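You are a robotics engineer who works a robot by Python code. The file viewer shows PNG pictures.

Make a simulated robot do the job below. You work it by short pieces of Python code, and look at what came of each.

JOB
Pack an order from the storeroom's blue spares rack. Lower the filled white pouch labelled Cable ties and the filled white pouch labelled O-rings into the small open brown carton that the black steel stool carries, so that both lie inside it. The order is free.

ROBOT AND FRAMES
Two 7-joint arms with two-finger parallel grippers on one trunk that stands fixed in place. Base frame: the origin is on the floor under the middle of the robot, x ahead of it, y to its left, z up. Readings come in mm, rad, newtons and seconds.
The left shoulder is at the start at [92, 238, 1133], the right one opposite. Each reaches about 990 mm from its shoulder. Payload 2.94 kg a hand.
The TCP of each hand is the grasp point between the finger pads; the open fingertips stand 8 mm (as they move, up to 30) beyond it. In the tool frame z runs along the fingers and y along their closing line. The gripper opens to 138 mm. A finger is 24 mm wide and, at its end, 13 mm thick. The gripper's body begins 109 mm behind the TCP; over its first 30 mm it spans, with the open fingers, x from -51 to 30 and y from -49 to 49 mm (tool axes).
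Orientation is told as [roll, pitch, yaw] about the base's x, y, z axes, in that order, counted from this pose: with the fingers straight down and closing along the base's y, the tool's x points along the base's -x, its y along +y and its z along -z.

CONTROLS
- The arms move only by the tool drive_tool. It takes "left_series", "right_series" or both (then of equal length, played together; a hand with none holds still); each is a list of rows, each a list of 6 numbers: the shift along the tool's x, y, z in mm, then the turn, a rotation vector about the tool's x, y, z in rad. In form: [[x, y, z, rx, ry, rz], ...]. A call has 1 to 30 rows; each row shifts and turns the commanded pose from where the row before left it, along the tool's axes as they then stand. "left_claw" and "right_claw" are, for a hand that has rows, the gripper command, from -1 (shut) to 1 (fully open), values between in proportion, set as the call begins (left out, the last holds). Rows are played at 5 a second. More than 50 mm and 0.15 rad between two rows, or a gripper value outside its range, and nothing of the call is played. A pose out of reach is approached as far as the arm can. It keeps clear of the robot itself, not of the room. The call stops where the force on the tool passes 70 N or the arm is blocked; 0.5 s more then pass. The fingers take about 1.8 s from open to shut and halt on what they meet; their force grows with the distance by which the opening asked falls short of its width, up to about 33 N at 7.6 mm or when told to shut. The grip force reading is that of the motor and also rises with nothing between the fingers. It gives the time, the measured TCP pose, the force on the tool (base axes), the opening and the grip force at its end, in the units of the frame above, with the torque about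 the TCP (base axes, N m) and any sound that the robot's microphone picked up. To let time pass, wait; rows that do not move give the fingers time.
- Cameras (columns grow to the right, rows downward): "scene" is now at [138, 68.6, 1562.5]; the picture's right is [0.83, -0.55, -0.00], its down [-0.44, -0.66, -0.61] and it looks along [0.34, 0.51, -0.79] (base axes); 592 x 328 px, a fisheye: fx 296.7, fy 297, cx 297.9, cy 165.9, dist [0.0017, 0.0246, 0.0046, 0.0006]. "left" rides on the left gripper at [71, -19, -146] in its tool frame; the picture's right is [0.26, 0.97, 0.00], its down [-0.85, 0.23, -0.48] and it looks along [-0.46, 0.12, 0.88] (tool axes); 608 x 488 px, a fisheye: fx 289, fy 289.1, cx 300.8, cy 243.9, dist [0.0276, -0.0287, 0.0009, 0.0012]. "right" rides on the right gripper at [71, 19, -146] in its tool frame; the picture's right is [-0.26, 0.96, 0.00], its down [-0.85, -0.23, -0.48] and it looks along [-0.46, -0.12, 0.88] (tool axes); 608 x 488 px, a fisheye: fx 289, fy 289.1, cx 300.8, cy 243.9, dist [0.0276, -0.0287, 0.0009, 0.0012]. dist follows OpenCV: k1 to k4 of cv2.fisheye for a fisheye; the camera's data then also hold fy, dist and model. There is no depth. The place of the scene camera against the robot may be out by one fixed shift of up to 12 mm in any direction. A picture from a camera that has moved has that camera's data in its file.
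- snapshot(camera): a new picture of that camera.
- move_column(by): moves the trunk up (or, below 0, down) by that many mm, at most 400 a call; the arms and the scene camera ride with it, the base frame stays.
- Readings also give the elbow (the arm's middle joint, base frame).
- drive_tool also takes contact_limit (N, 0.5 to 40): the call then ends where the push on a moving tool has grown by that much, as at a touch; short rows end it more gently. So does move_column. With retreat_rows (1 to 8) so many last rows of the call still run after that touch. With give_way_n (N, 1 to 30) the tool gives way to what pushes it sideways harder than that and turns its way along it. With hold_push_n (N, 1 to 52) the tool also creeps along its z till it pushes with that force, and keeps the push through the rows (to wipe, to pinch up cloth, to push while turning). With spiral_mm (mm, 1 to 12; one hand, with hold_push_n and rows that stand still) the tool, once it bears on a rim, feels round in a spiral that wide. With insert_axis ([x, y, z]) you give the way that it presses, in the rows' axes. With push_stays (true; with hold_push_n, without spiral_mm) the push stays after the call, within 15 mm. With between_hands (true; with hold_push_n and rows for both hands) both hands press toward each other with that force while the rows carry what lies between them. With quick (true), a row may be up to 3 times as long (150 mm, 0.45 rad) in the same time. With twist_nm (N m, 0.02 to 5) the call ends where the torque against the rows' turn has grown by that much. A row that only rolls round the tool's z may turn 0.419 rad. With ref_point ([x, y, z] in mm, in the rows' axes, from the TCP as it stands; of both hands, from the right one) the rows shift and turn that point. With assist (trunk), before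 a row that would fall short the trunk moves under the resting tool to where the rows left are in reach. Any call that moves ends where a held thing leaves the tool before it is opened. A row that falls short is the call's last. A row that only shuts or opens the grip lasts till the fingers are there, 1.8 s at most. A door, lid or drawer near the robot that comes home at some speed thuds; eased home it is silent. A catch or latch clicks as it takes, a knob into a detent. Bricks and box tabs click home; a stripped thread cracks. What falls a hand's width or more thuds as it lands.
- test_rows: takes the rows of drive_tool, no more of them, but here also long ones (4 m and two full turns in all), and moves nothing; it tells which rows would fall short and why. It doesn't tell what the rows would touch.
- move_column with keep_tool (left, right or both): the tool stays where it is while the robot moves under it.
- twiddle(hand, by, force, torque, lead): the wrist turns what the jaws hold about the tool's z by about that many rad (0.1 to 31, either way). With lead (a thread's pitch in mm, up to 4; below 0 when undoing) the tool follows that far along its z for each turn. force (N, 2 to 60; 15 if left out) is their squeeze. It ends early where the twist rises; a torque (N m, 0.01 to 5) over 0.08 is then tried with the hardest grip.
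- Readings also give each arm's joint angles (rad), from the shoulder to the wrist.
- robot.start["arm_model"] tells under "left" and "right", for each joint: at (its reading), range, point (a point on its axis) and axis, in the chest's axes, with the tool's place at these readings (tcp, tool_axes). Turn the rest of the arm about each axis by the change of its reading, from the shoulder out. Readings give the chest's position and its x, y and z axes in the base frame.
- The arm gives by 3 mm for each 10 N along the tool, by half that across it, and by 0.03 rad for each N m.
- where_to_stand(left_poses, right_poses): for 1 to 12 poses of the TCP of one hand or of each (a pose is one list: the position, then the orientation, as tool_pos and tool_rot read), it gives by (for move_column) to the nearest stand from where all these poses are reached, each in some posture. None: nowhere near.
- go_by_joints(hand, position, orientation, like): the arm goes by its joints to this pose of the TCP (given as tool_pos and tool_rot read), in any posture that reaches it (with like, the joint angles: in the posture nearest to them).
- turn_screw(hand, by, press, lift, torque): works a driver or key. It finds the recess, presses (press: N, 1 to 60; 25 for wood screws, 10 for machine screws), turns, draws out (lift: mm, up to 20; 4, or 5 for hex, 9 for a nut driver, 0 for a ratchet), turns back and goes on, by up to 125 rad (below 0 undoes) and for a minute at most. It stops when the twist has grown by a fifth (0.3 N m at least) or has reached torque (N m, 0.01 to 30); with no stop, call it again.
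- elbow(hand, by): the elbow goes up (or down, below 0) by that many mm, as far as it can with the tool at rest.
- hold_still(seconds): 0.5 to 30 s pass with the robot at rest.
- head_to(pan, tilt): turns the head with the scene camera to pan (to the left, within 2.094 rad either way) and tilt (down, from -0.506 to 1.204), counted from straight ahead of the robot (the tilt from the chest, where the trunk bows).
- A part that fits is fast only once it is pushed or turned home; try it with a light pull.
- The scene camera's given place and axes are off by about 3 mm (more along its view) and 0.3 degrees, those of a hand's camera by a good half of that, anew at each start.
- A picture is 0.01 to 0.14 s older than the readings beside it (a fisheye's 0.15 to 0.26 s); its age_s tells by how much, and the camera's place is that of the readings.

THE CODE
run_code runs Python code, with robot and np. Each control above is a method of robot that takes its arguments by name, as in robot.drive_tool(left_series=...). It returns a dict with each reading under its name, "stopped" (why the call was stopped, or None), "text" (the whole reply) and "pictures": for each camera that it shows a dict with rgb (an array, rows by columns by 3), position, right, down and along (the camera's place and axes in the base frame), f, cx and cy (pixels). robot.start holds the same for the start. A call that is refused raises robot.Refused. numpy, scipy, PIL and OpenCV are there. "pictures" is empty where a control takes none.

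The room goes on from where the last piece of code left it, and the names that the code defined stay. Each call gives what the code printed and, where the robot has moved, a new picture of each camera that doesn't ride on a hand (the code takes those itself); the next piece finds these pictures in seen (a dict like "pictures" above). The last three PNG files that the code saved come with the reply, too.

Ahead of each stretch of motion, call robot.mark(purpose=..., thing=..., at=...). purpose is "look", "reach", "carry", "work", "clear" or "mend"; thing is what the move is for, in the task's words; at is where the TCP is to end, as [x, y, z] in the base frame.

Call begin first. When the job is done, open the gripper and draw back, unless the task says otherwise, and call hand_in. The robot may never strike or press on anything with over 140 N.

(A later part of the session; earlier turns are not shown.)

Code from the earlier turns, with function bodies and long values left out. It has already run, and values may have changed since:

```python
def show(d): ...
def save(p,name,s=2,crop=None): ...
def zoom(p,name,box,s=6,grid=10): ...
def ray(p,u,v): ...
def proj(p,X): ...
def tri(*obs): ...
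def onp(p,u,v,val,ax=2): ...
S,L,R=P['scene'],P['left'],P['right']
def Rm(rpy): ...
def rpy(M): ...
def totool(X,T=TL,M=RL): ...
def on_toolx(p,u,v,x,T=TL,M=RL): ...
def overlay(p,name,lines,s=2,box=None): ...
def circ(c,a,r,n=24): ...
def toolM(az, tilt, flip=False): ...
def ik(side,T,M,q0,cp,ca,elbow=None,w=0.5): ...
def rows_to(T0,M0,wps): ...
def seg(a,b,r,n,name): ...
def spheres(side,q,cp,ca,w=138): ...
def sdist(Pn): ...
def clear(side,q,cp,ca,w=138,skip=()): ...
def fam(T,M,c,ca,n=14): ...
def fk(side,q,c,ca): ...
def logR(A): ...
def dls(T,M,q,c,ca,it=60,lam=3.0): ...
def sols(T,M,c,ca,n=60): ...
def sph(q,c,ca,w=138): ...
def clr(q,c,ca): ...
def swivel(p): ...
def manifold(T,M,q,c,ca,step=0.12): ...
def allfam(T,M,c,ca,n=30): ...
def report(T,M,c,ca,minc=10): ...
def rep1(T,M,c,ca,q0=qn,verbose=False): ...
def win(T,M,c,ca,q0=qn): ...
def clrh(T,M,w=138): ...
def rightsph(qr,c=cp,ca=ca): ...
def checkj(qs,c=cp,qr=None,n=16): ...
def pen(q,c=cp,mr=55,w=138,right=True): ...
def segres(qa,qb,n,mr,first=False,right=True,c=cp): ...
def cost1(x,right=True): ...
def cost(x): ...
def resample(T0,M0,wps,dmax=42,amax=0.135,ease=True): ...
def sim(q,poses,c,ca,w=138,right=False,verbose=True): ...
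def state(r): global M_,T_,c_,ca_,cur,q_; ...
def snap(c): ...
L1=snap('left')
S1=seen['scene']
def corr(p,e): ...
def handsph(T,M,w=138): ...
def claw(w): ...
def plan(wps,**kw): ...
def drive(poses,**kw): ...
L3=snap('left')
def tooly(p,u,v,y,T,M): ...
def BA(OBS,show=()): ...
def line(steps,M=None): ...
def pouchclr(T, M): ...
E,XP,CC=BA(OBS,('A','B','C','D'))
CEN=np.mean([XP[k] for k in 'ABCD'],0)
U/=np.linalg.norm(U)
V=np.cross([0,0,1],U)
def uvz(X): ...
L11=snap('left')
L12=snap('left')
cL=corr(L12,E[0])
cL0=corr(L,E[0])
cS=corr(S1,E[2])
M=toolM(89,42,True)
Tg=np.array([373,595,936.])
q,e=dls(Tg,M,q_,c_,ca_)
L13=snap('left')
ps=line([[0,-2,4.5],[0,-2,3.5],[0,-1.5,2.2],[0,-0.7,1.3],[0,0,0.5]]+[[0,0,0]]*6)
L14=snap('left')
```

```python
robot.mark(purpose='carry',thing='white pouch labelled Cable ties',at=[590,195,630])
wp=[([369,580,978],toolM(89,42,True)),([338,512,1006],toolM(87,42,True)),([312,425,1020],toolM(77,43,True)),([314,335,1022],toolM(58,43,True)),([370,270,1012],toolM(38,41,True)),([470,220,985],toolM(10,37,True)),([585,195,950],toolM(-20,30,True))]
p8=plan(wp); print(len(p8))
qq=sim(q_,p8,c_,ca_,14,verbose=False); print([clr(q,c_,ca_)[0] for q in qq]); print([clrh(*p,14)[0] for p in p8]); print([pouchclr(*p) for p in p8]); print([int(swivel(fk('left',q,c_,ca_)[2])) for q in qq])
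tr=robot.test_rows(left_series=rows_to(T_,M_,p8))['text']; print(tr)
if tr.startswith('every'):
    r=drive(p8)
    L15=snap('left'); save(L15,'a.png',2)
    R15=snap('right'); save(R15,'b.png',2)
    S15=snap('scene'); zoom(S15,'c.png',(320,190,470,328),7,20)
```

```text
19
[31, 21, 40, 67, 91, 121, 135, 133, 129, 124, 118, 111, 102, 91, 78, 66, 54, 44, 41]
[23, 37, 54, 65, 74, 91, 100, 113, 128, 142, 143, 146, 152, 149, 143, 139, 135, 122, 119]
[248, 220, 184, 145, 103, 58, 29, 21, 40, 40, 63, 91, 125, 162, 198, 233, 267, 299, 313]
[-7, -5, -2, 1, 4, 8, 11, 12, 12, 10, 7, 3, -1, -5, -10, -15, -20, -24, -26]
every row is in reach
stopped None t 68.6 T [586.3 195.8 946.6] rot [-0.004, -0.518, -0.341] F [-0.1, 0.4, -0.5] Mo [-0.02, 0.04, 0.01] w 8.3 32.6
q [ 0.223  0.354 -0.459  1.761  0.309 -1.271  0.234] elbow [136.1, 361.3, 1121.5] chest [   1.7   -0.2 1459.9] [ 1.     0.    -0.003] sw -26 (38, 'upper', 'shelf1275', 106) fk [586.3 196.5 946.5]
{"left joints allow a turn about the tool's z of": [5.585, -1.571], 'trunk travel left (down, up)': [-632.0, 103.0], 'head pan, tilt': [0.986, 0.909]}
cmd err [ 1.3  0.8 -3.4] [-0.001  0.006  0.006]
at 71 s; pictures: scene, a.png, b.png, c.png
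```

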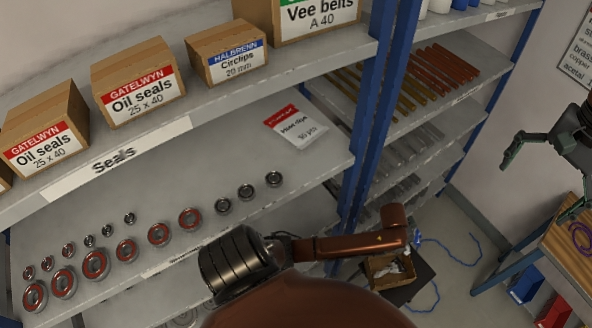

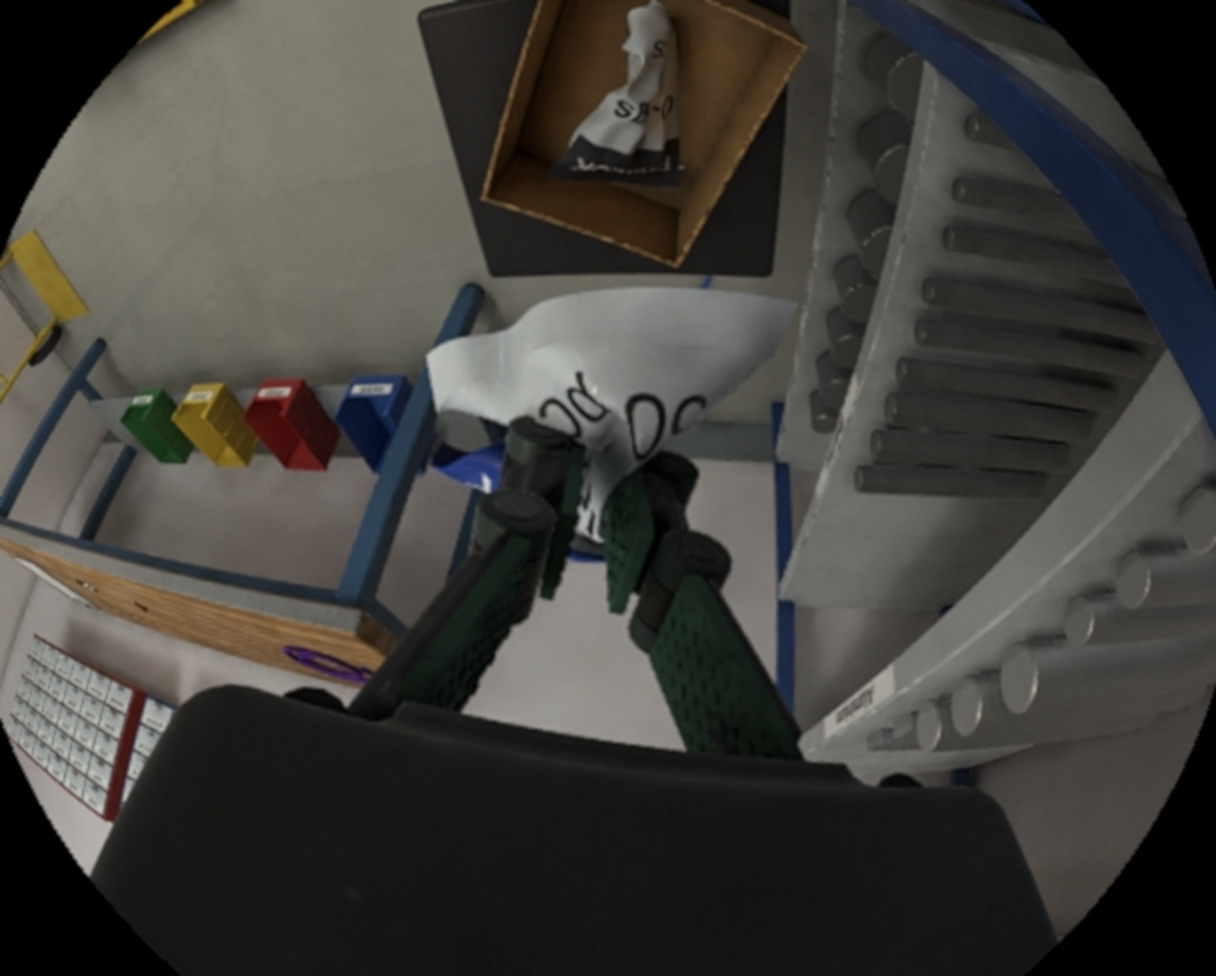

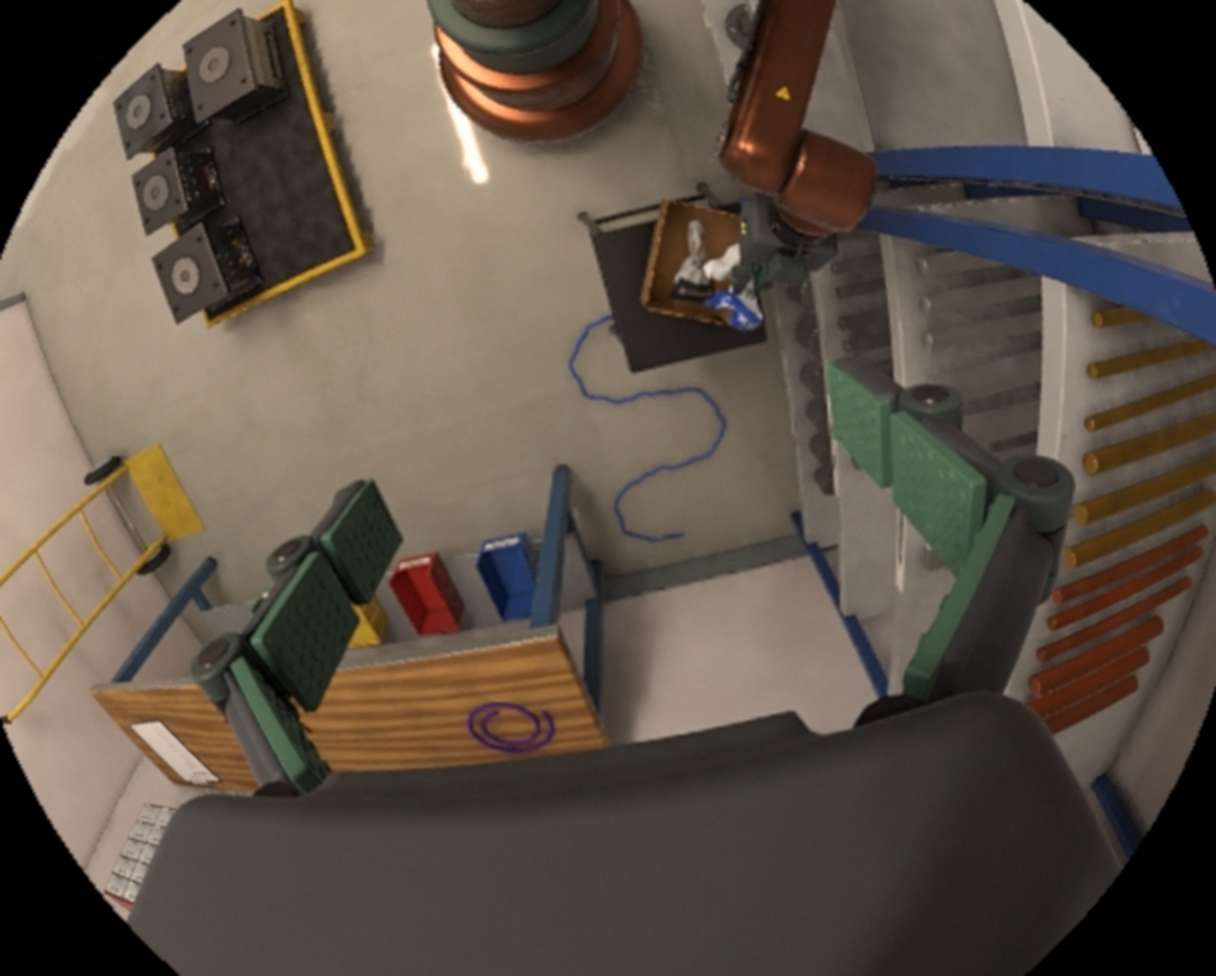

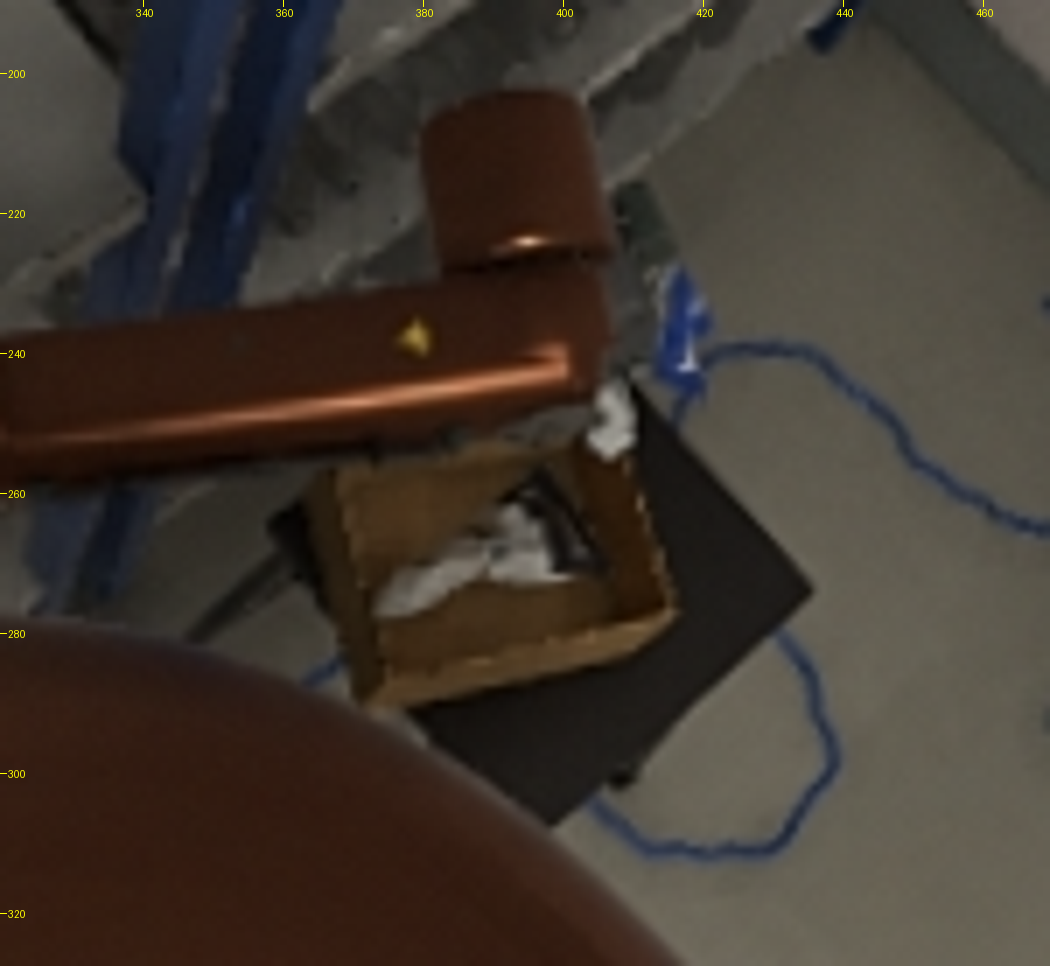

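```python
zoom(R15,'a.png',(315,90,415,180),11)
zoom(L15,'b.png',(190,0,420,300),4,20)
for q in manifold(T_,M_,q_,c_,ca_,0.1):
    p=fk('left',q,c_,ca_)[2]; s=swivel(p)
    if -30<s<20: print(round(s),p[3].round(),[clr(q,c_-[0,0,dz],ca_) for dz in (0,200)])
```

```text
-27 [ 136.  360. 1119.] [(38, 'upper', 'shelf1275', 106), (-26, 'elbow', 'shelf919', 106)]
-22 [ 132.  342. 1112.] [(51, 'upper', 'shelf1275', 96), (-11, 'elbow', 'shelf919', 96)]
-18 [ 128.  325. 1107.] [(63, 'upper', 'shelf1275', 87), (6, 'elbow', 'shelf919', 87)]
-14 [ 125.  307. 1103.] [(76, 'upper', 'shelf1275', 78), (24, 'elbow', 'shelf919', 78)]
-10 [ 123.  288. 1100.] [(88, 'upper', 'shelf1275', 69), (41, 'elbow', 'shelf919', 69)]
-5 [ 121.  269. 1098.] [(100, 'upper', 'shelf1275', 52), (59, 'elbow', 'shelf919', 52)]
-1 [ 121.  251. 1097.] [(111, 'upper', 'shelf1275', 35), (78, 'elbow', 'shelf919', 35)]
3 [ 121.  232. 1097.] [(121, 'upper', 'shelf1275', 18), (96, 'elbow', 'shelf919', 18)]
7 [ 121.  214. 1099.] [(121, 'wrist', 'post2', 3), (112, 'upper', 'shelf1275', 3)]
12 [ 123.  196. 1101.] [(121, 'wrist', 'post2', -11), (112, 'upper', 'shelf1275', -11)]
16 [ 125.  179. 1105.] [(121, 'wrist', 'post2', -24), (112, 'upper', 'shelf1275', -24)]
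20 [ 128.  162. 1109.] [(121, 'wrist', 'post2', -34), (113, 'upper', 'shelf1275', -34)]
at 71 s; pictures: a.png, b.png
```

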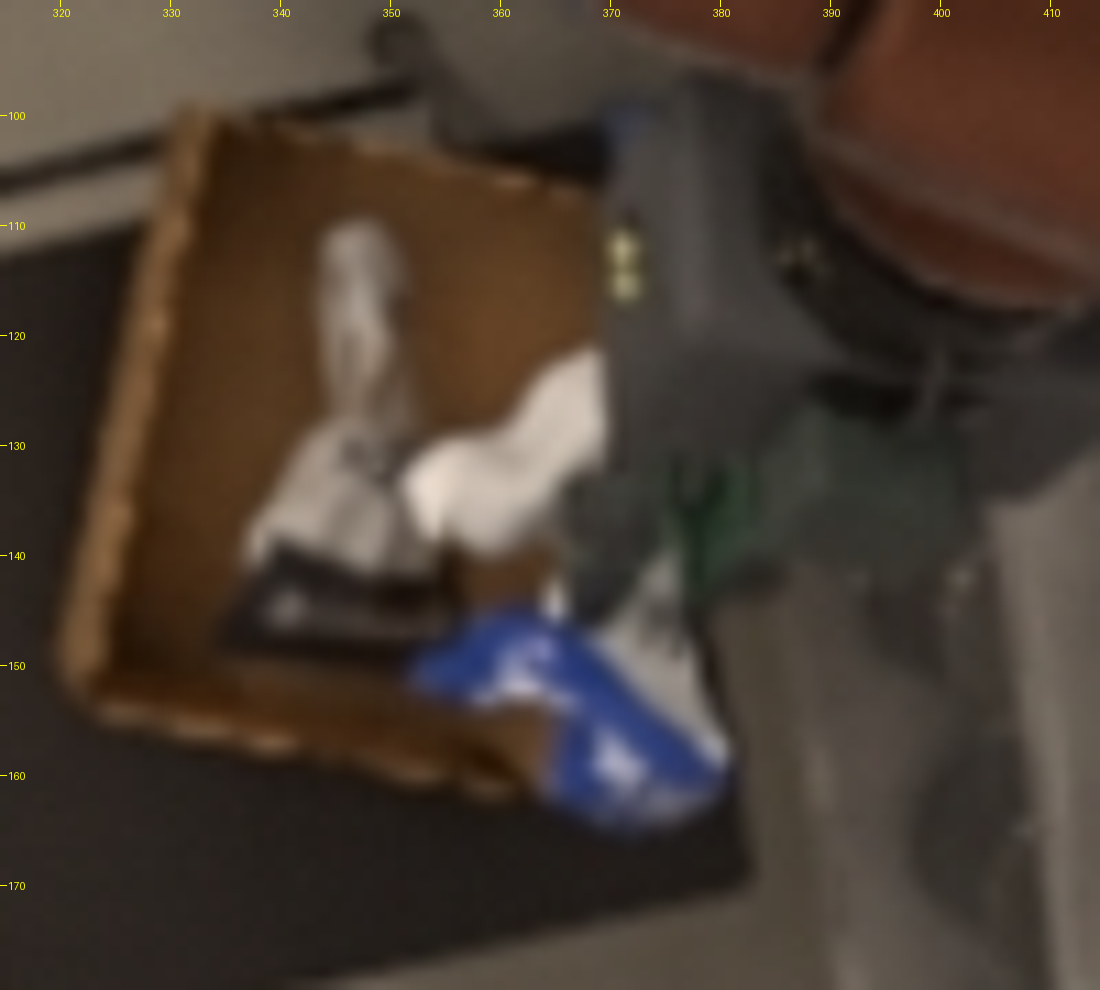

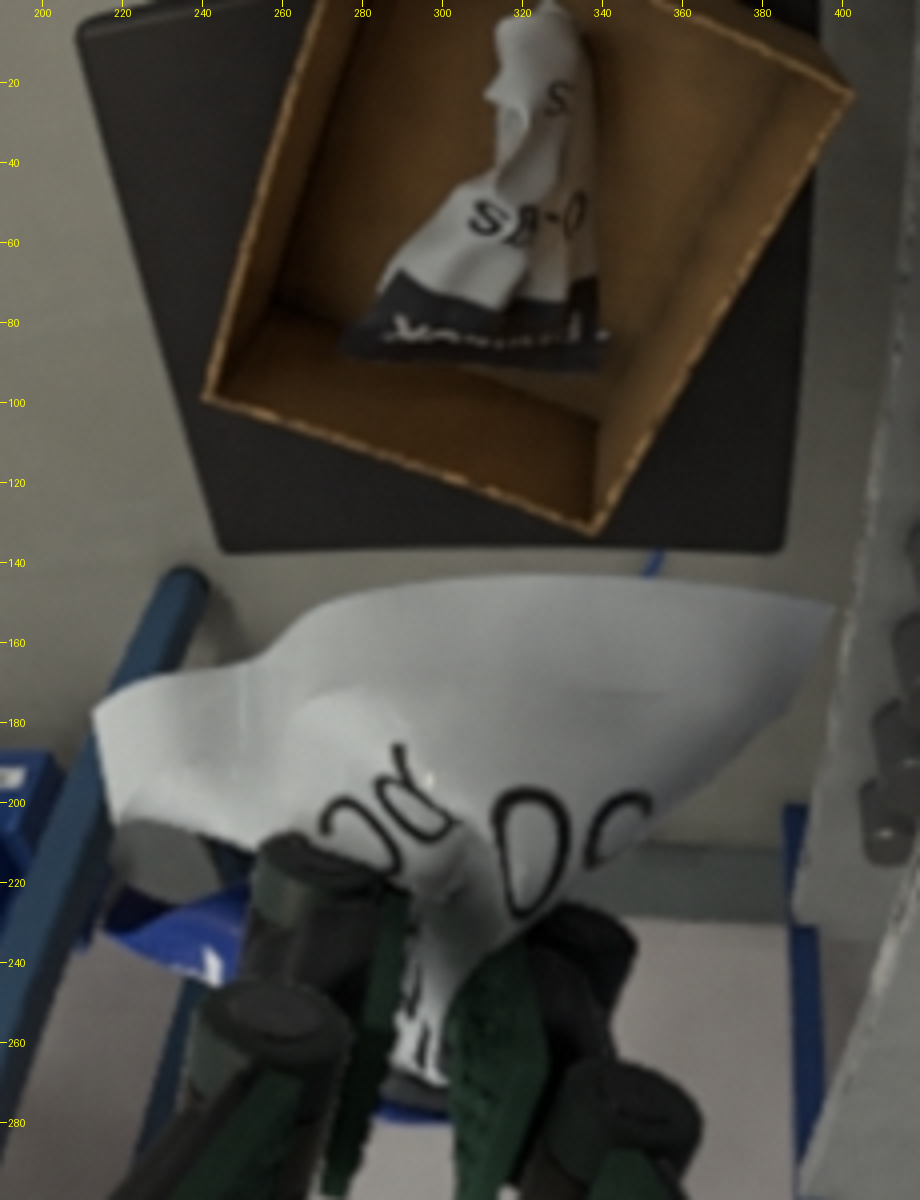

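```python
cL=corr(L15,E[0]); cR=corr(R15,E[1])
print('tcp',uvz(T_))
for n,o in (('near right',((cL,212,177),(cR,351.5,133.5))),('far right',((cL,210,237),(cR,352,151))),('far top',((cL,295,279),(cR,374,164))),('OR far right',((cL,273,89),(cR,334,148.5),(corr(L11,E[0]),207,192))),('OR far left',((cL,340,92),(corr(L11,E[0]),298,207))),('OR s',((cL,310,54),(corr(L11,E[0]),273,166))),('C',((cL,338,133),(corr(L11,E[0]),281,268)))):
    X,e=tri(*o); print(n,X,e,uvz(X))
for z in (905,920,935): print('near left',uvz(onp(cL,398,151,z)))
r=robot.elbow(hand='left',by=-21); state(r)
```

```text
tcp [-18.  14. 947.]
near right [561.4 143.7 924.8] [0.1, 0.1] [-18. -44. 925.]
far right [603.7 132.1 940.8] [0.9, 0.9] [ 25. -36. 941.]
far top [652.  184.4 943.2] [1.4, 1.4] [ 47.  32. 943.]
OR far right [645.7 108.6 640.3] [1.2, 0.3, 1.1] [ 73. -39. 640.]
OR far left [673.6 206.4 603.7] [0.6, 0.6] [ 57.  61. 604.]
OR s [591.5 169.5 643. ] [0.3, 0.3] [ -2.  -8. 643.]
C [715.2 203.7 663.8] [0.0, 0.0] [ 95.  76. 664.]
near left [-68.  53. 905.]
near left [-78.  45. 920.]
near left [-87.  37. 935.]
stopped None t 75.3 T [586.7 196.1 946.1] rot [-0.006, -0.521, -0.342] F [-0.1, 0.4, -0.2] Mo [-0.05, 0.03, -0.02] w 7.2 32.9
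q [ 0.188  0.166 -0.284  1.737  0.209 -1.335  0.031] elbow [126.4, 299.5, 1100.3] chest [   1.8   -0.1 1459.9] [ 1.     0.    -0.003] sw -11 (81, 'upper', 'shelf1275', 74) fk [586.8 196.9 946.2]
{'trunk travel left (down, up)': [-632.0, 103.0], 'head pan, tilt': [0.986, 0.909]}
at 75 s; pictures: scene
```

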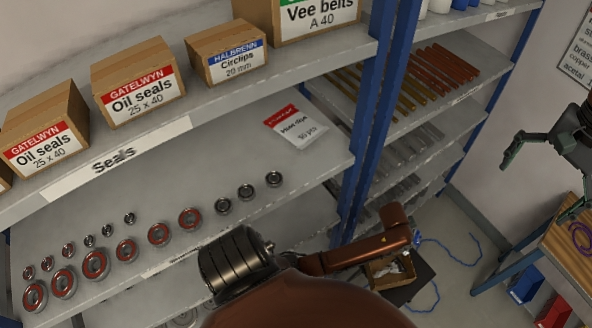

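```python
r=robot.move_column(by=-225); state(r)
L16=snap('left'); save(L16,'a.png',2)
R16=snap('right'); zoom(R16,'b.png',(290,70,440,210),7,20)
```

```text
stopped None t 82.4 T [585.3 195.6 723.4] rot [-0.004, -0.521, -0.342] F [0.0, 1.0, -1.0] Mo [0.0, -0.04, -0.06] w 5.9 32.8
q [ 0.199  0.234 -0.335  1.808  0.229 -1.335  0.105] elbow [127.4, 322.3, 874.9] chest [  18.9    0.1 1235.5] [ 0.999  0.    -0.053] sw -16 (9, 'elbow', 'shelf919', 88) fk [584.8 196.6 722.4]
{'trunk travel left (down, up)': [-407.0, 328.0], 'head pan, tilt': [0.986, 0.909]}
at 83 s; pictures: scene, a.png, b.png
```

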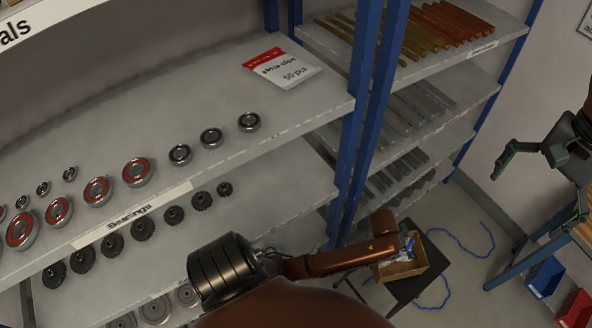

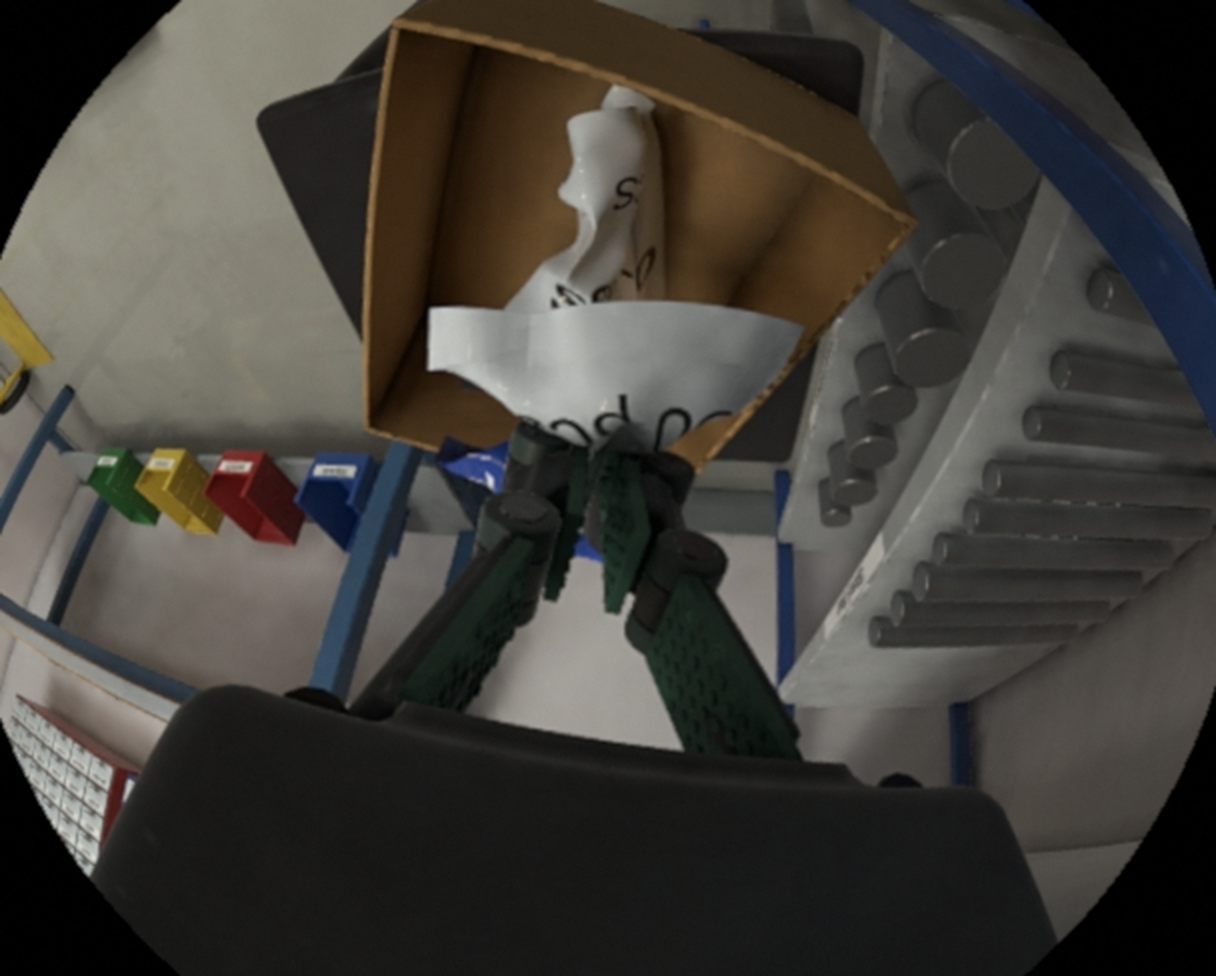

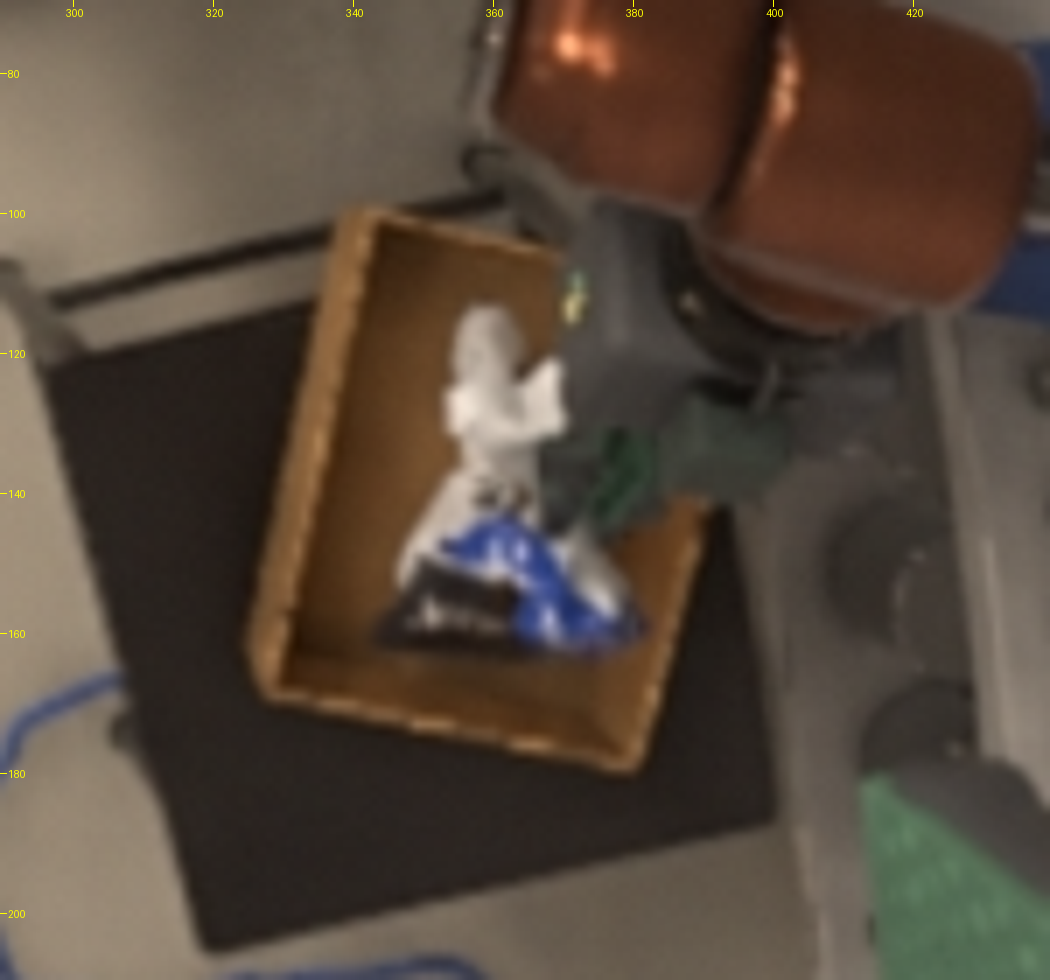

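```python
cL=corr(L16,E[0]); cR=corr(R16,E[1])
for n,o in (('near right',((cL,214,153),(cR,353,127))),('far right',((cL,218,229),(cR,352,148)))):
    X,e=tri(*o); print(n,X,e,uvz(X))
print([uvz(onp(cL,402,163,z)) for z in (675,690)])
Tp=CEN+U*(-12)+V*26; Tp[2]=630
for az in (-20,-12,-5):
    pp=plan([(Tp,toolM(az,27,True))],dmax=20); qq=sim(q_,pp,c_,ca_,verbose=False)
    print(az,[(clr(q,c_,ca_)[0],int(fk('left',q,c_,ca_)[2][3][1])) for q in qq])
print(fk('left',q_,c_,ca_)[3][3])
```

```text
near right [545.9 148.7 698. ] [0.7, 0.7] [-34. -46. 698.]
far right [599.3 134.2 711.6] [3.4, 3.4] [ 20. -36. 712.]
[array([-56.,  65., 675.]), array([-66.,  56., 690.])]
-20 [(10, 320), (11, 319), (13, 317), (15, 316), (17, 314), (18, 313)]
-12 [(13, 318), (18, 312), (23, 307), (29, 302), (34, 296), (37, 294)]
-5 [(15, 316), (23, 307), (32, 298), (41, 289), (50, 280), (54, 276)]
[-0.349 -0.899 -0.264]
at 83 s; pictures: none, as the robot has not moved
```

```python
Tp=CEN+U*(-13)+V*24; Tp[2]=624
pp=plan([(Tp,toolM(-12,26,True))],dmax=15)
r=drive(pp)
L17=snap('left'); save(L17,'a.png',2)
R17=snap('right'); zoom(R17,'b.png',(290,70,440,210),7,20)
```

```text
stopped None t 89.1 T [595.9 203.6 625.2] rot [0.002, -0.458, -0.215] F [-0.8, 0.5, 6.2] Mo [-0.08, 0.03, -0.03] w 4.1 33.0
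q [ 0.23   0.164 -0.347  1.491  0.122 -1.143  0.199] elbow [137.3, 293.5, 868.7] chest [  18.4   -0.2 1235.5] [ 0.999  0.    -0.053] sw -13 (37, 'elbow', 'shelf919', 76) fk [595.9 203.9 626.4]
{"left joints allow a turn about the tool's z of": [5.585, -1.047], 'trunk travel left (down, up)': [-407.0, 328.0], 'head pan, tilt': [0.986, 0.909]}
cmd err [1.1 0.8 1.2] [ 0.001 -0.004 -0.005]
at 90 s; pictures: scene, a.png, b.png
```

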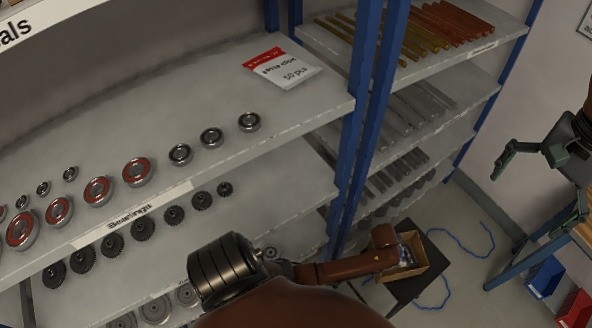

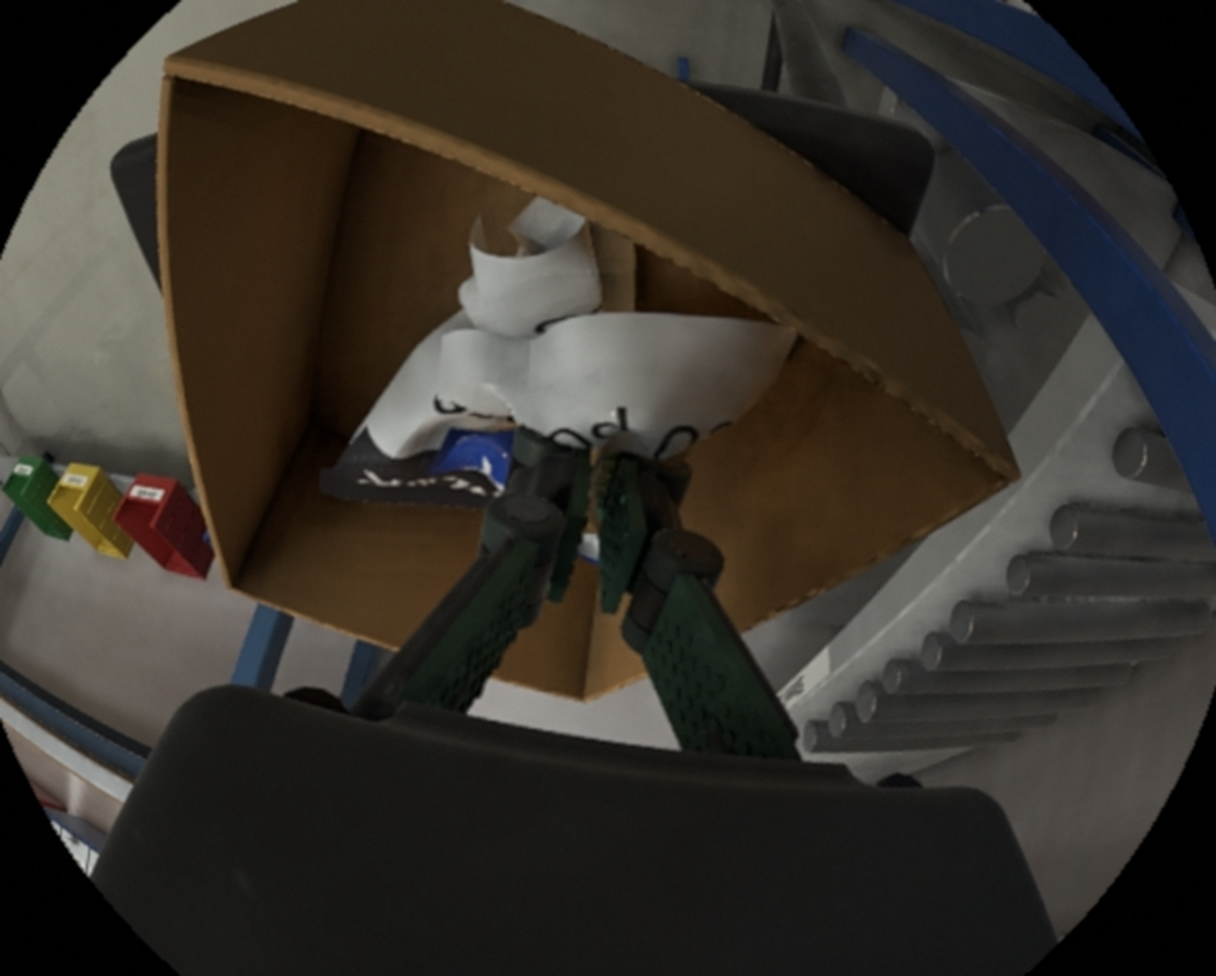

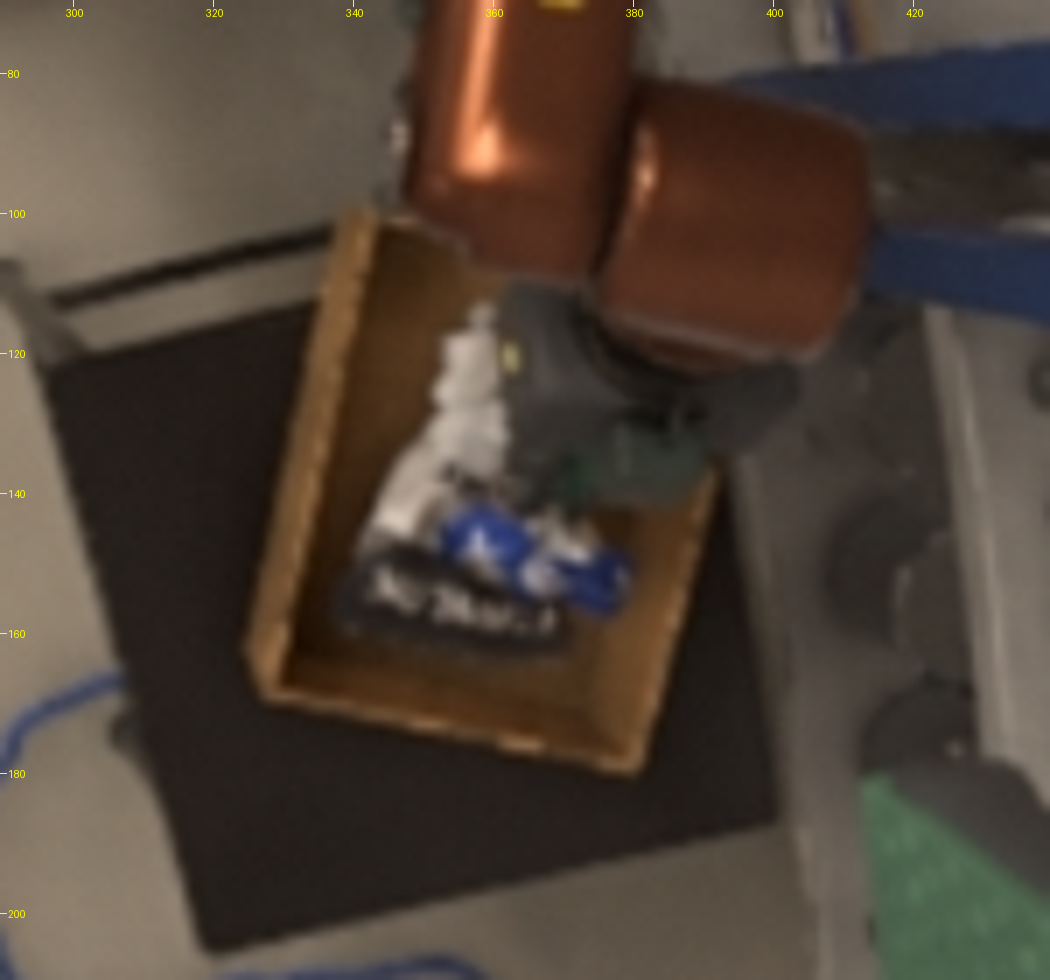

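```python
robot.mark(purpose='clear',thing='white pouch labelled Cable ties',at=[560,195,775])
ps=line([[0,0,0]]*4+[[-1,0,8],[-2,0,14]])
ps+=resample(ps[-1][0],M_,[(np.array([583,201,710.]),toolM(-9,26,True)),(np.array([560,195,775.]),toolM(0,28,True))],dmax=28)
qq=sim(q_,ps,c_,ca_,verbose=False); print([clr(q,c_,ca_)[0] for q in qq])
tr=robot.test_rows(left_series=rows_to(T_,M_,ps))['text']; print(tr)
if tr.startswith('every') and min(clr(q,c_,ca_)[0] for q in qq)>20:
    r=drive(ps,left_claw=claw(48))
    L18=snap('left'); save(L18,'a.png',2)
    R18=snap('right'); zoom(R18,'b.png',(290,70,440,210),7,20)
```

```text
[37, 37, 37, 37, 36, 34, 34, 36, 39, 47, 57, 62]
every row is in reach
stopped None t 94.6 T [560.2 195.3 772.1] rot [0.001, -0.479, 0.002] F [0.1, -0.3, -1.6] Mo [0.01, 0.02, 0.0] w 48.4 0.1
q [ 0.19   0.087 -0.332  1.927 -0.059 -1.576  0.393] elbow [123.4, 265.0, 864.4] chest [  19.2   -0.  1235.4] [ 0.999  0.    -0.054] sw -5 (64, 'elbow', 'shelf919', 50) fk [559.1 194.5 771.8]
{"left joints allow a turn about the tool's z of": [5.411, -0.524], 'trunk travel left (down, up)': [-406.0, 328.0], 'head pan, tilt': [0.986, 0.909]}
cmd err [ 0.2  0.3 -2.9] [0.001 0.01  0.002]
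at 96 s; pictures: scene, a.png, b.png
```

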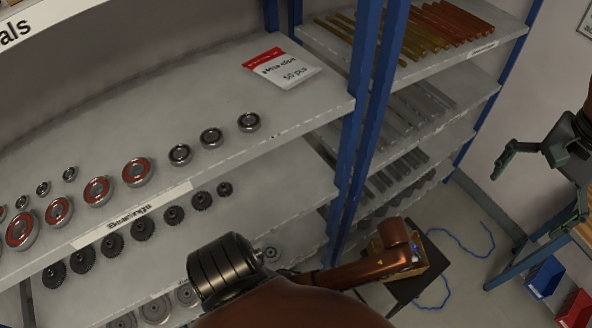

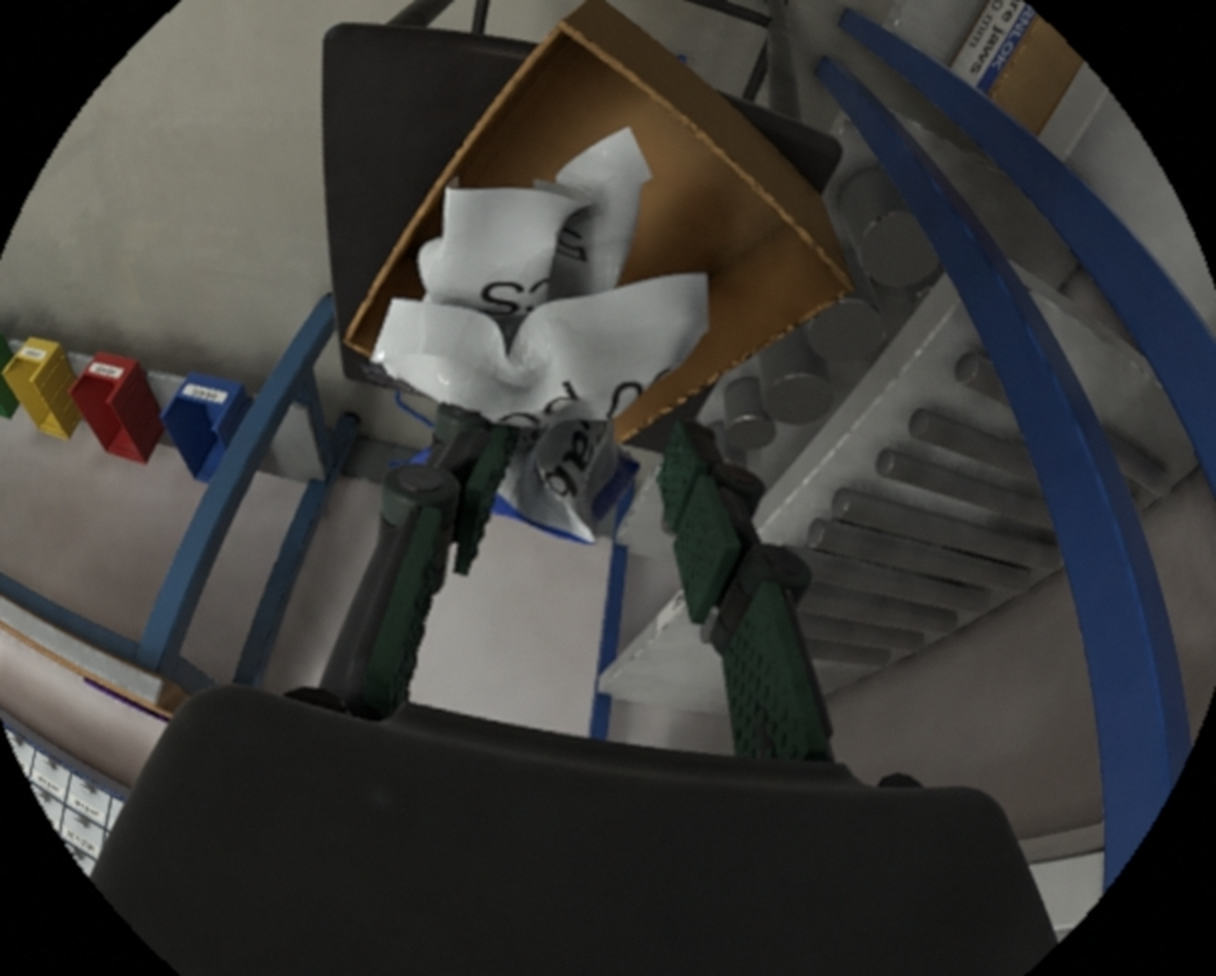

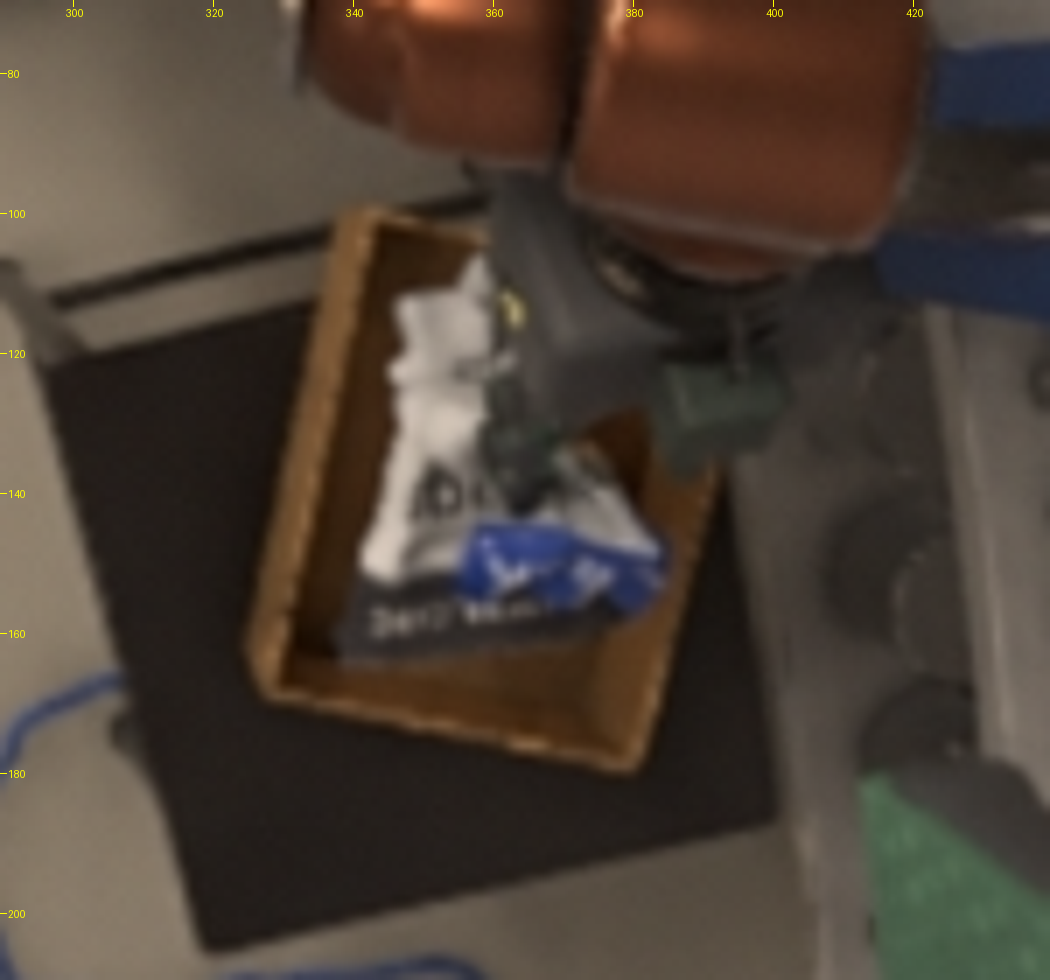

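```python
L19=snap('left'); R19=snap('right'); S19=snap('scene')
zoom(L19,'a.png',(160,50,380,300),5,20)
zoom(R19,'b.png',(320,90,400,185),11)
zoom(S19,'c.png',(360,205,450,300),11)
```

```text
at 99 s; pictures: a.png, b.png, c.png
```

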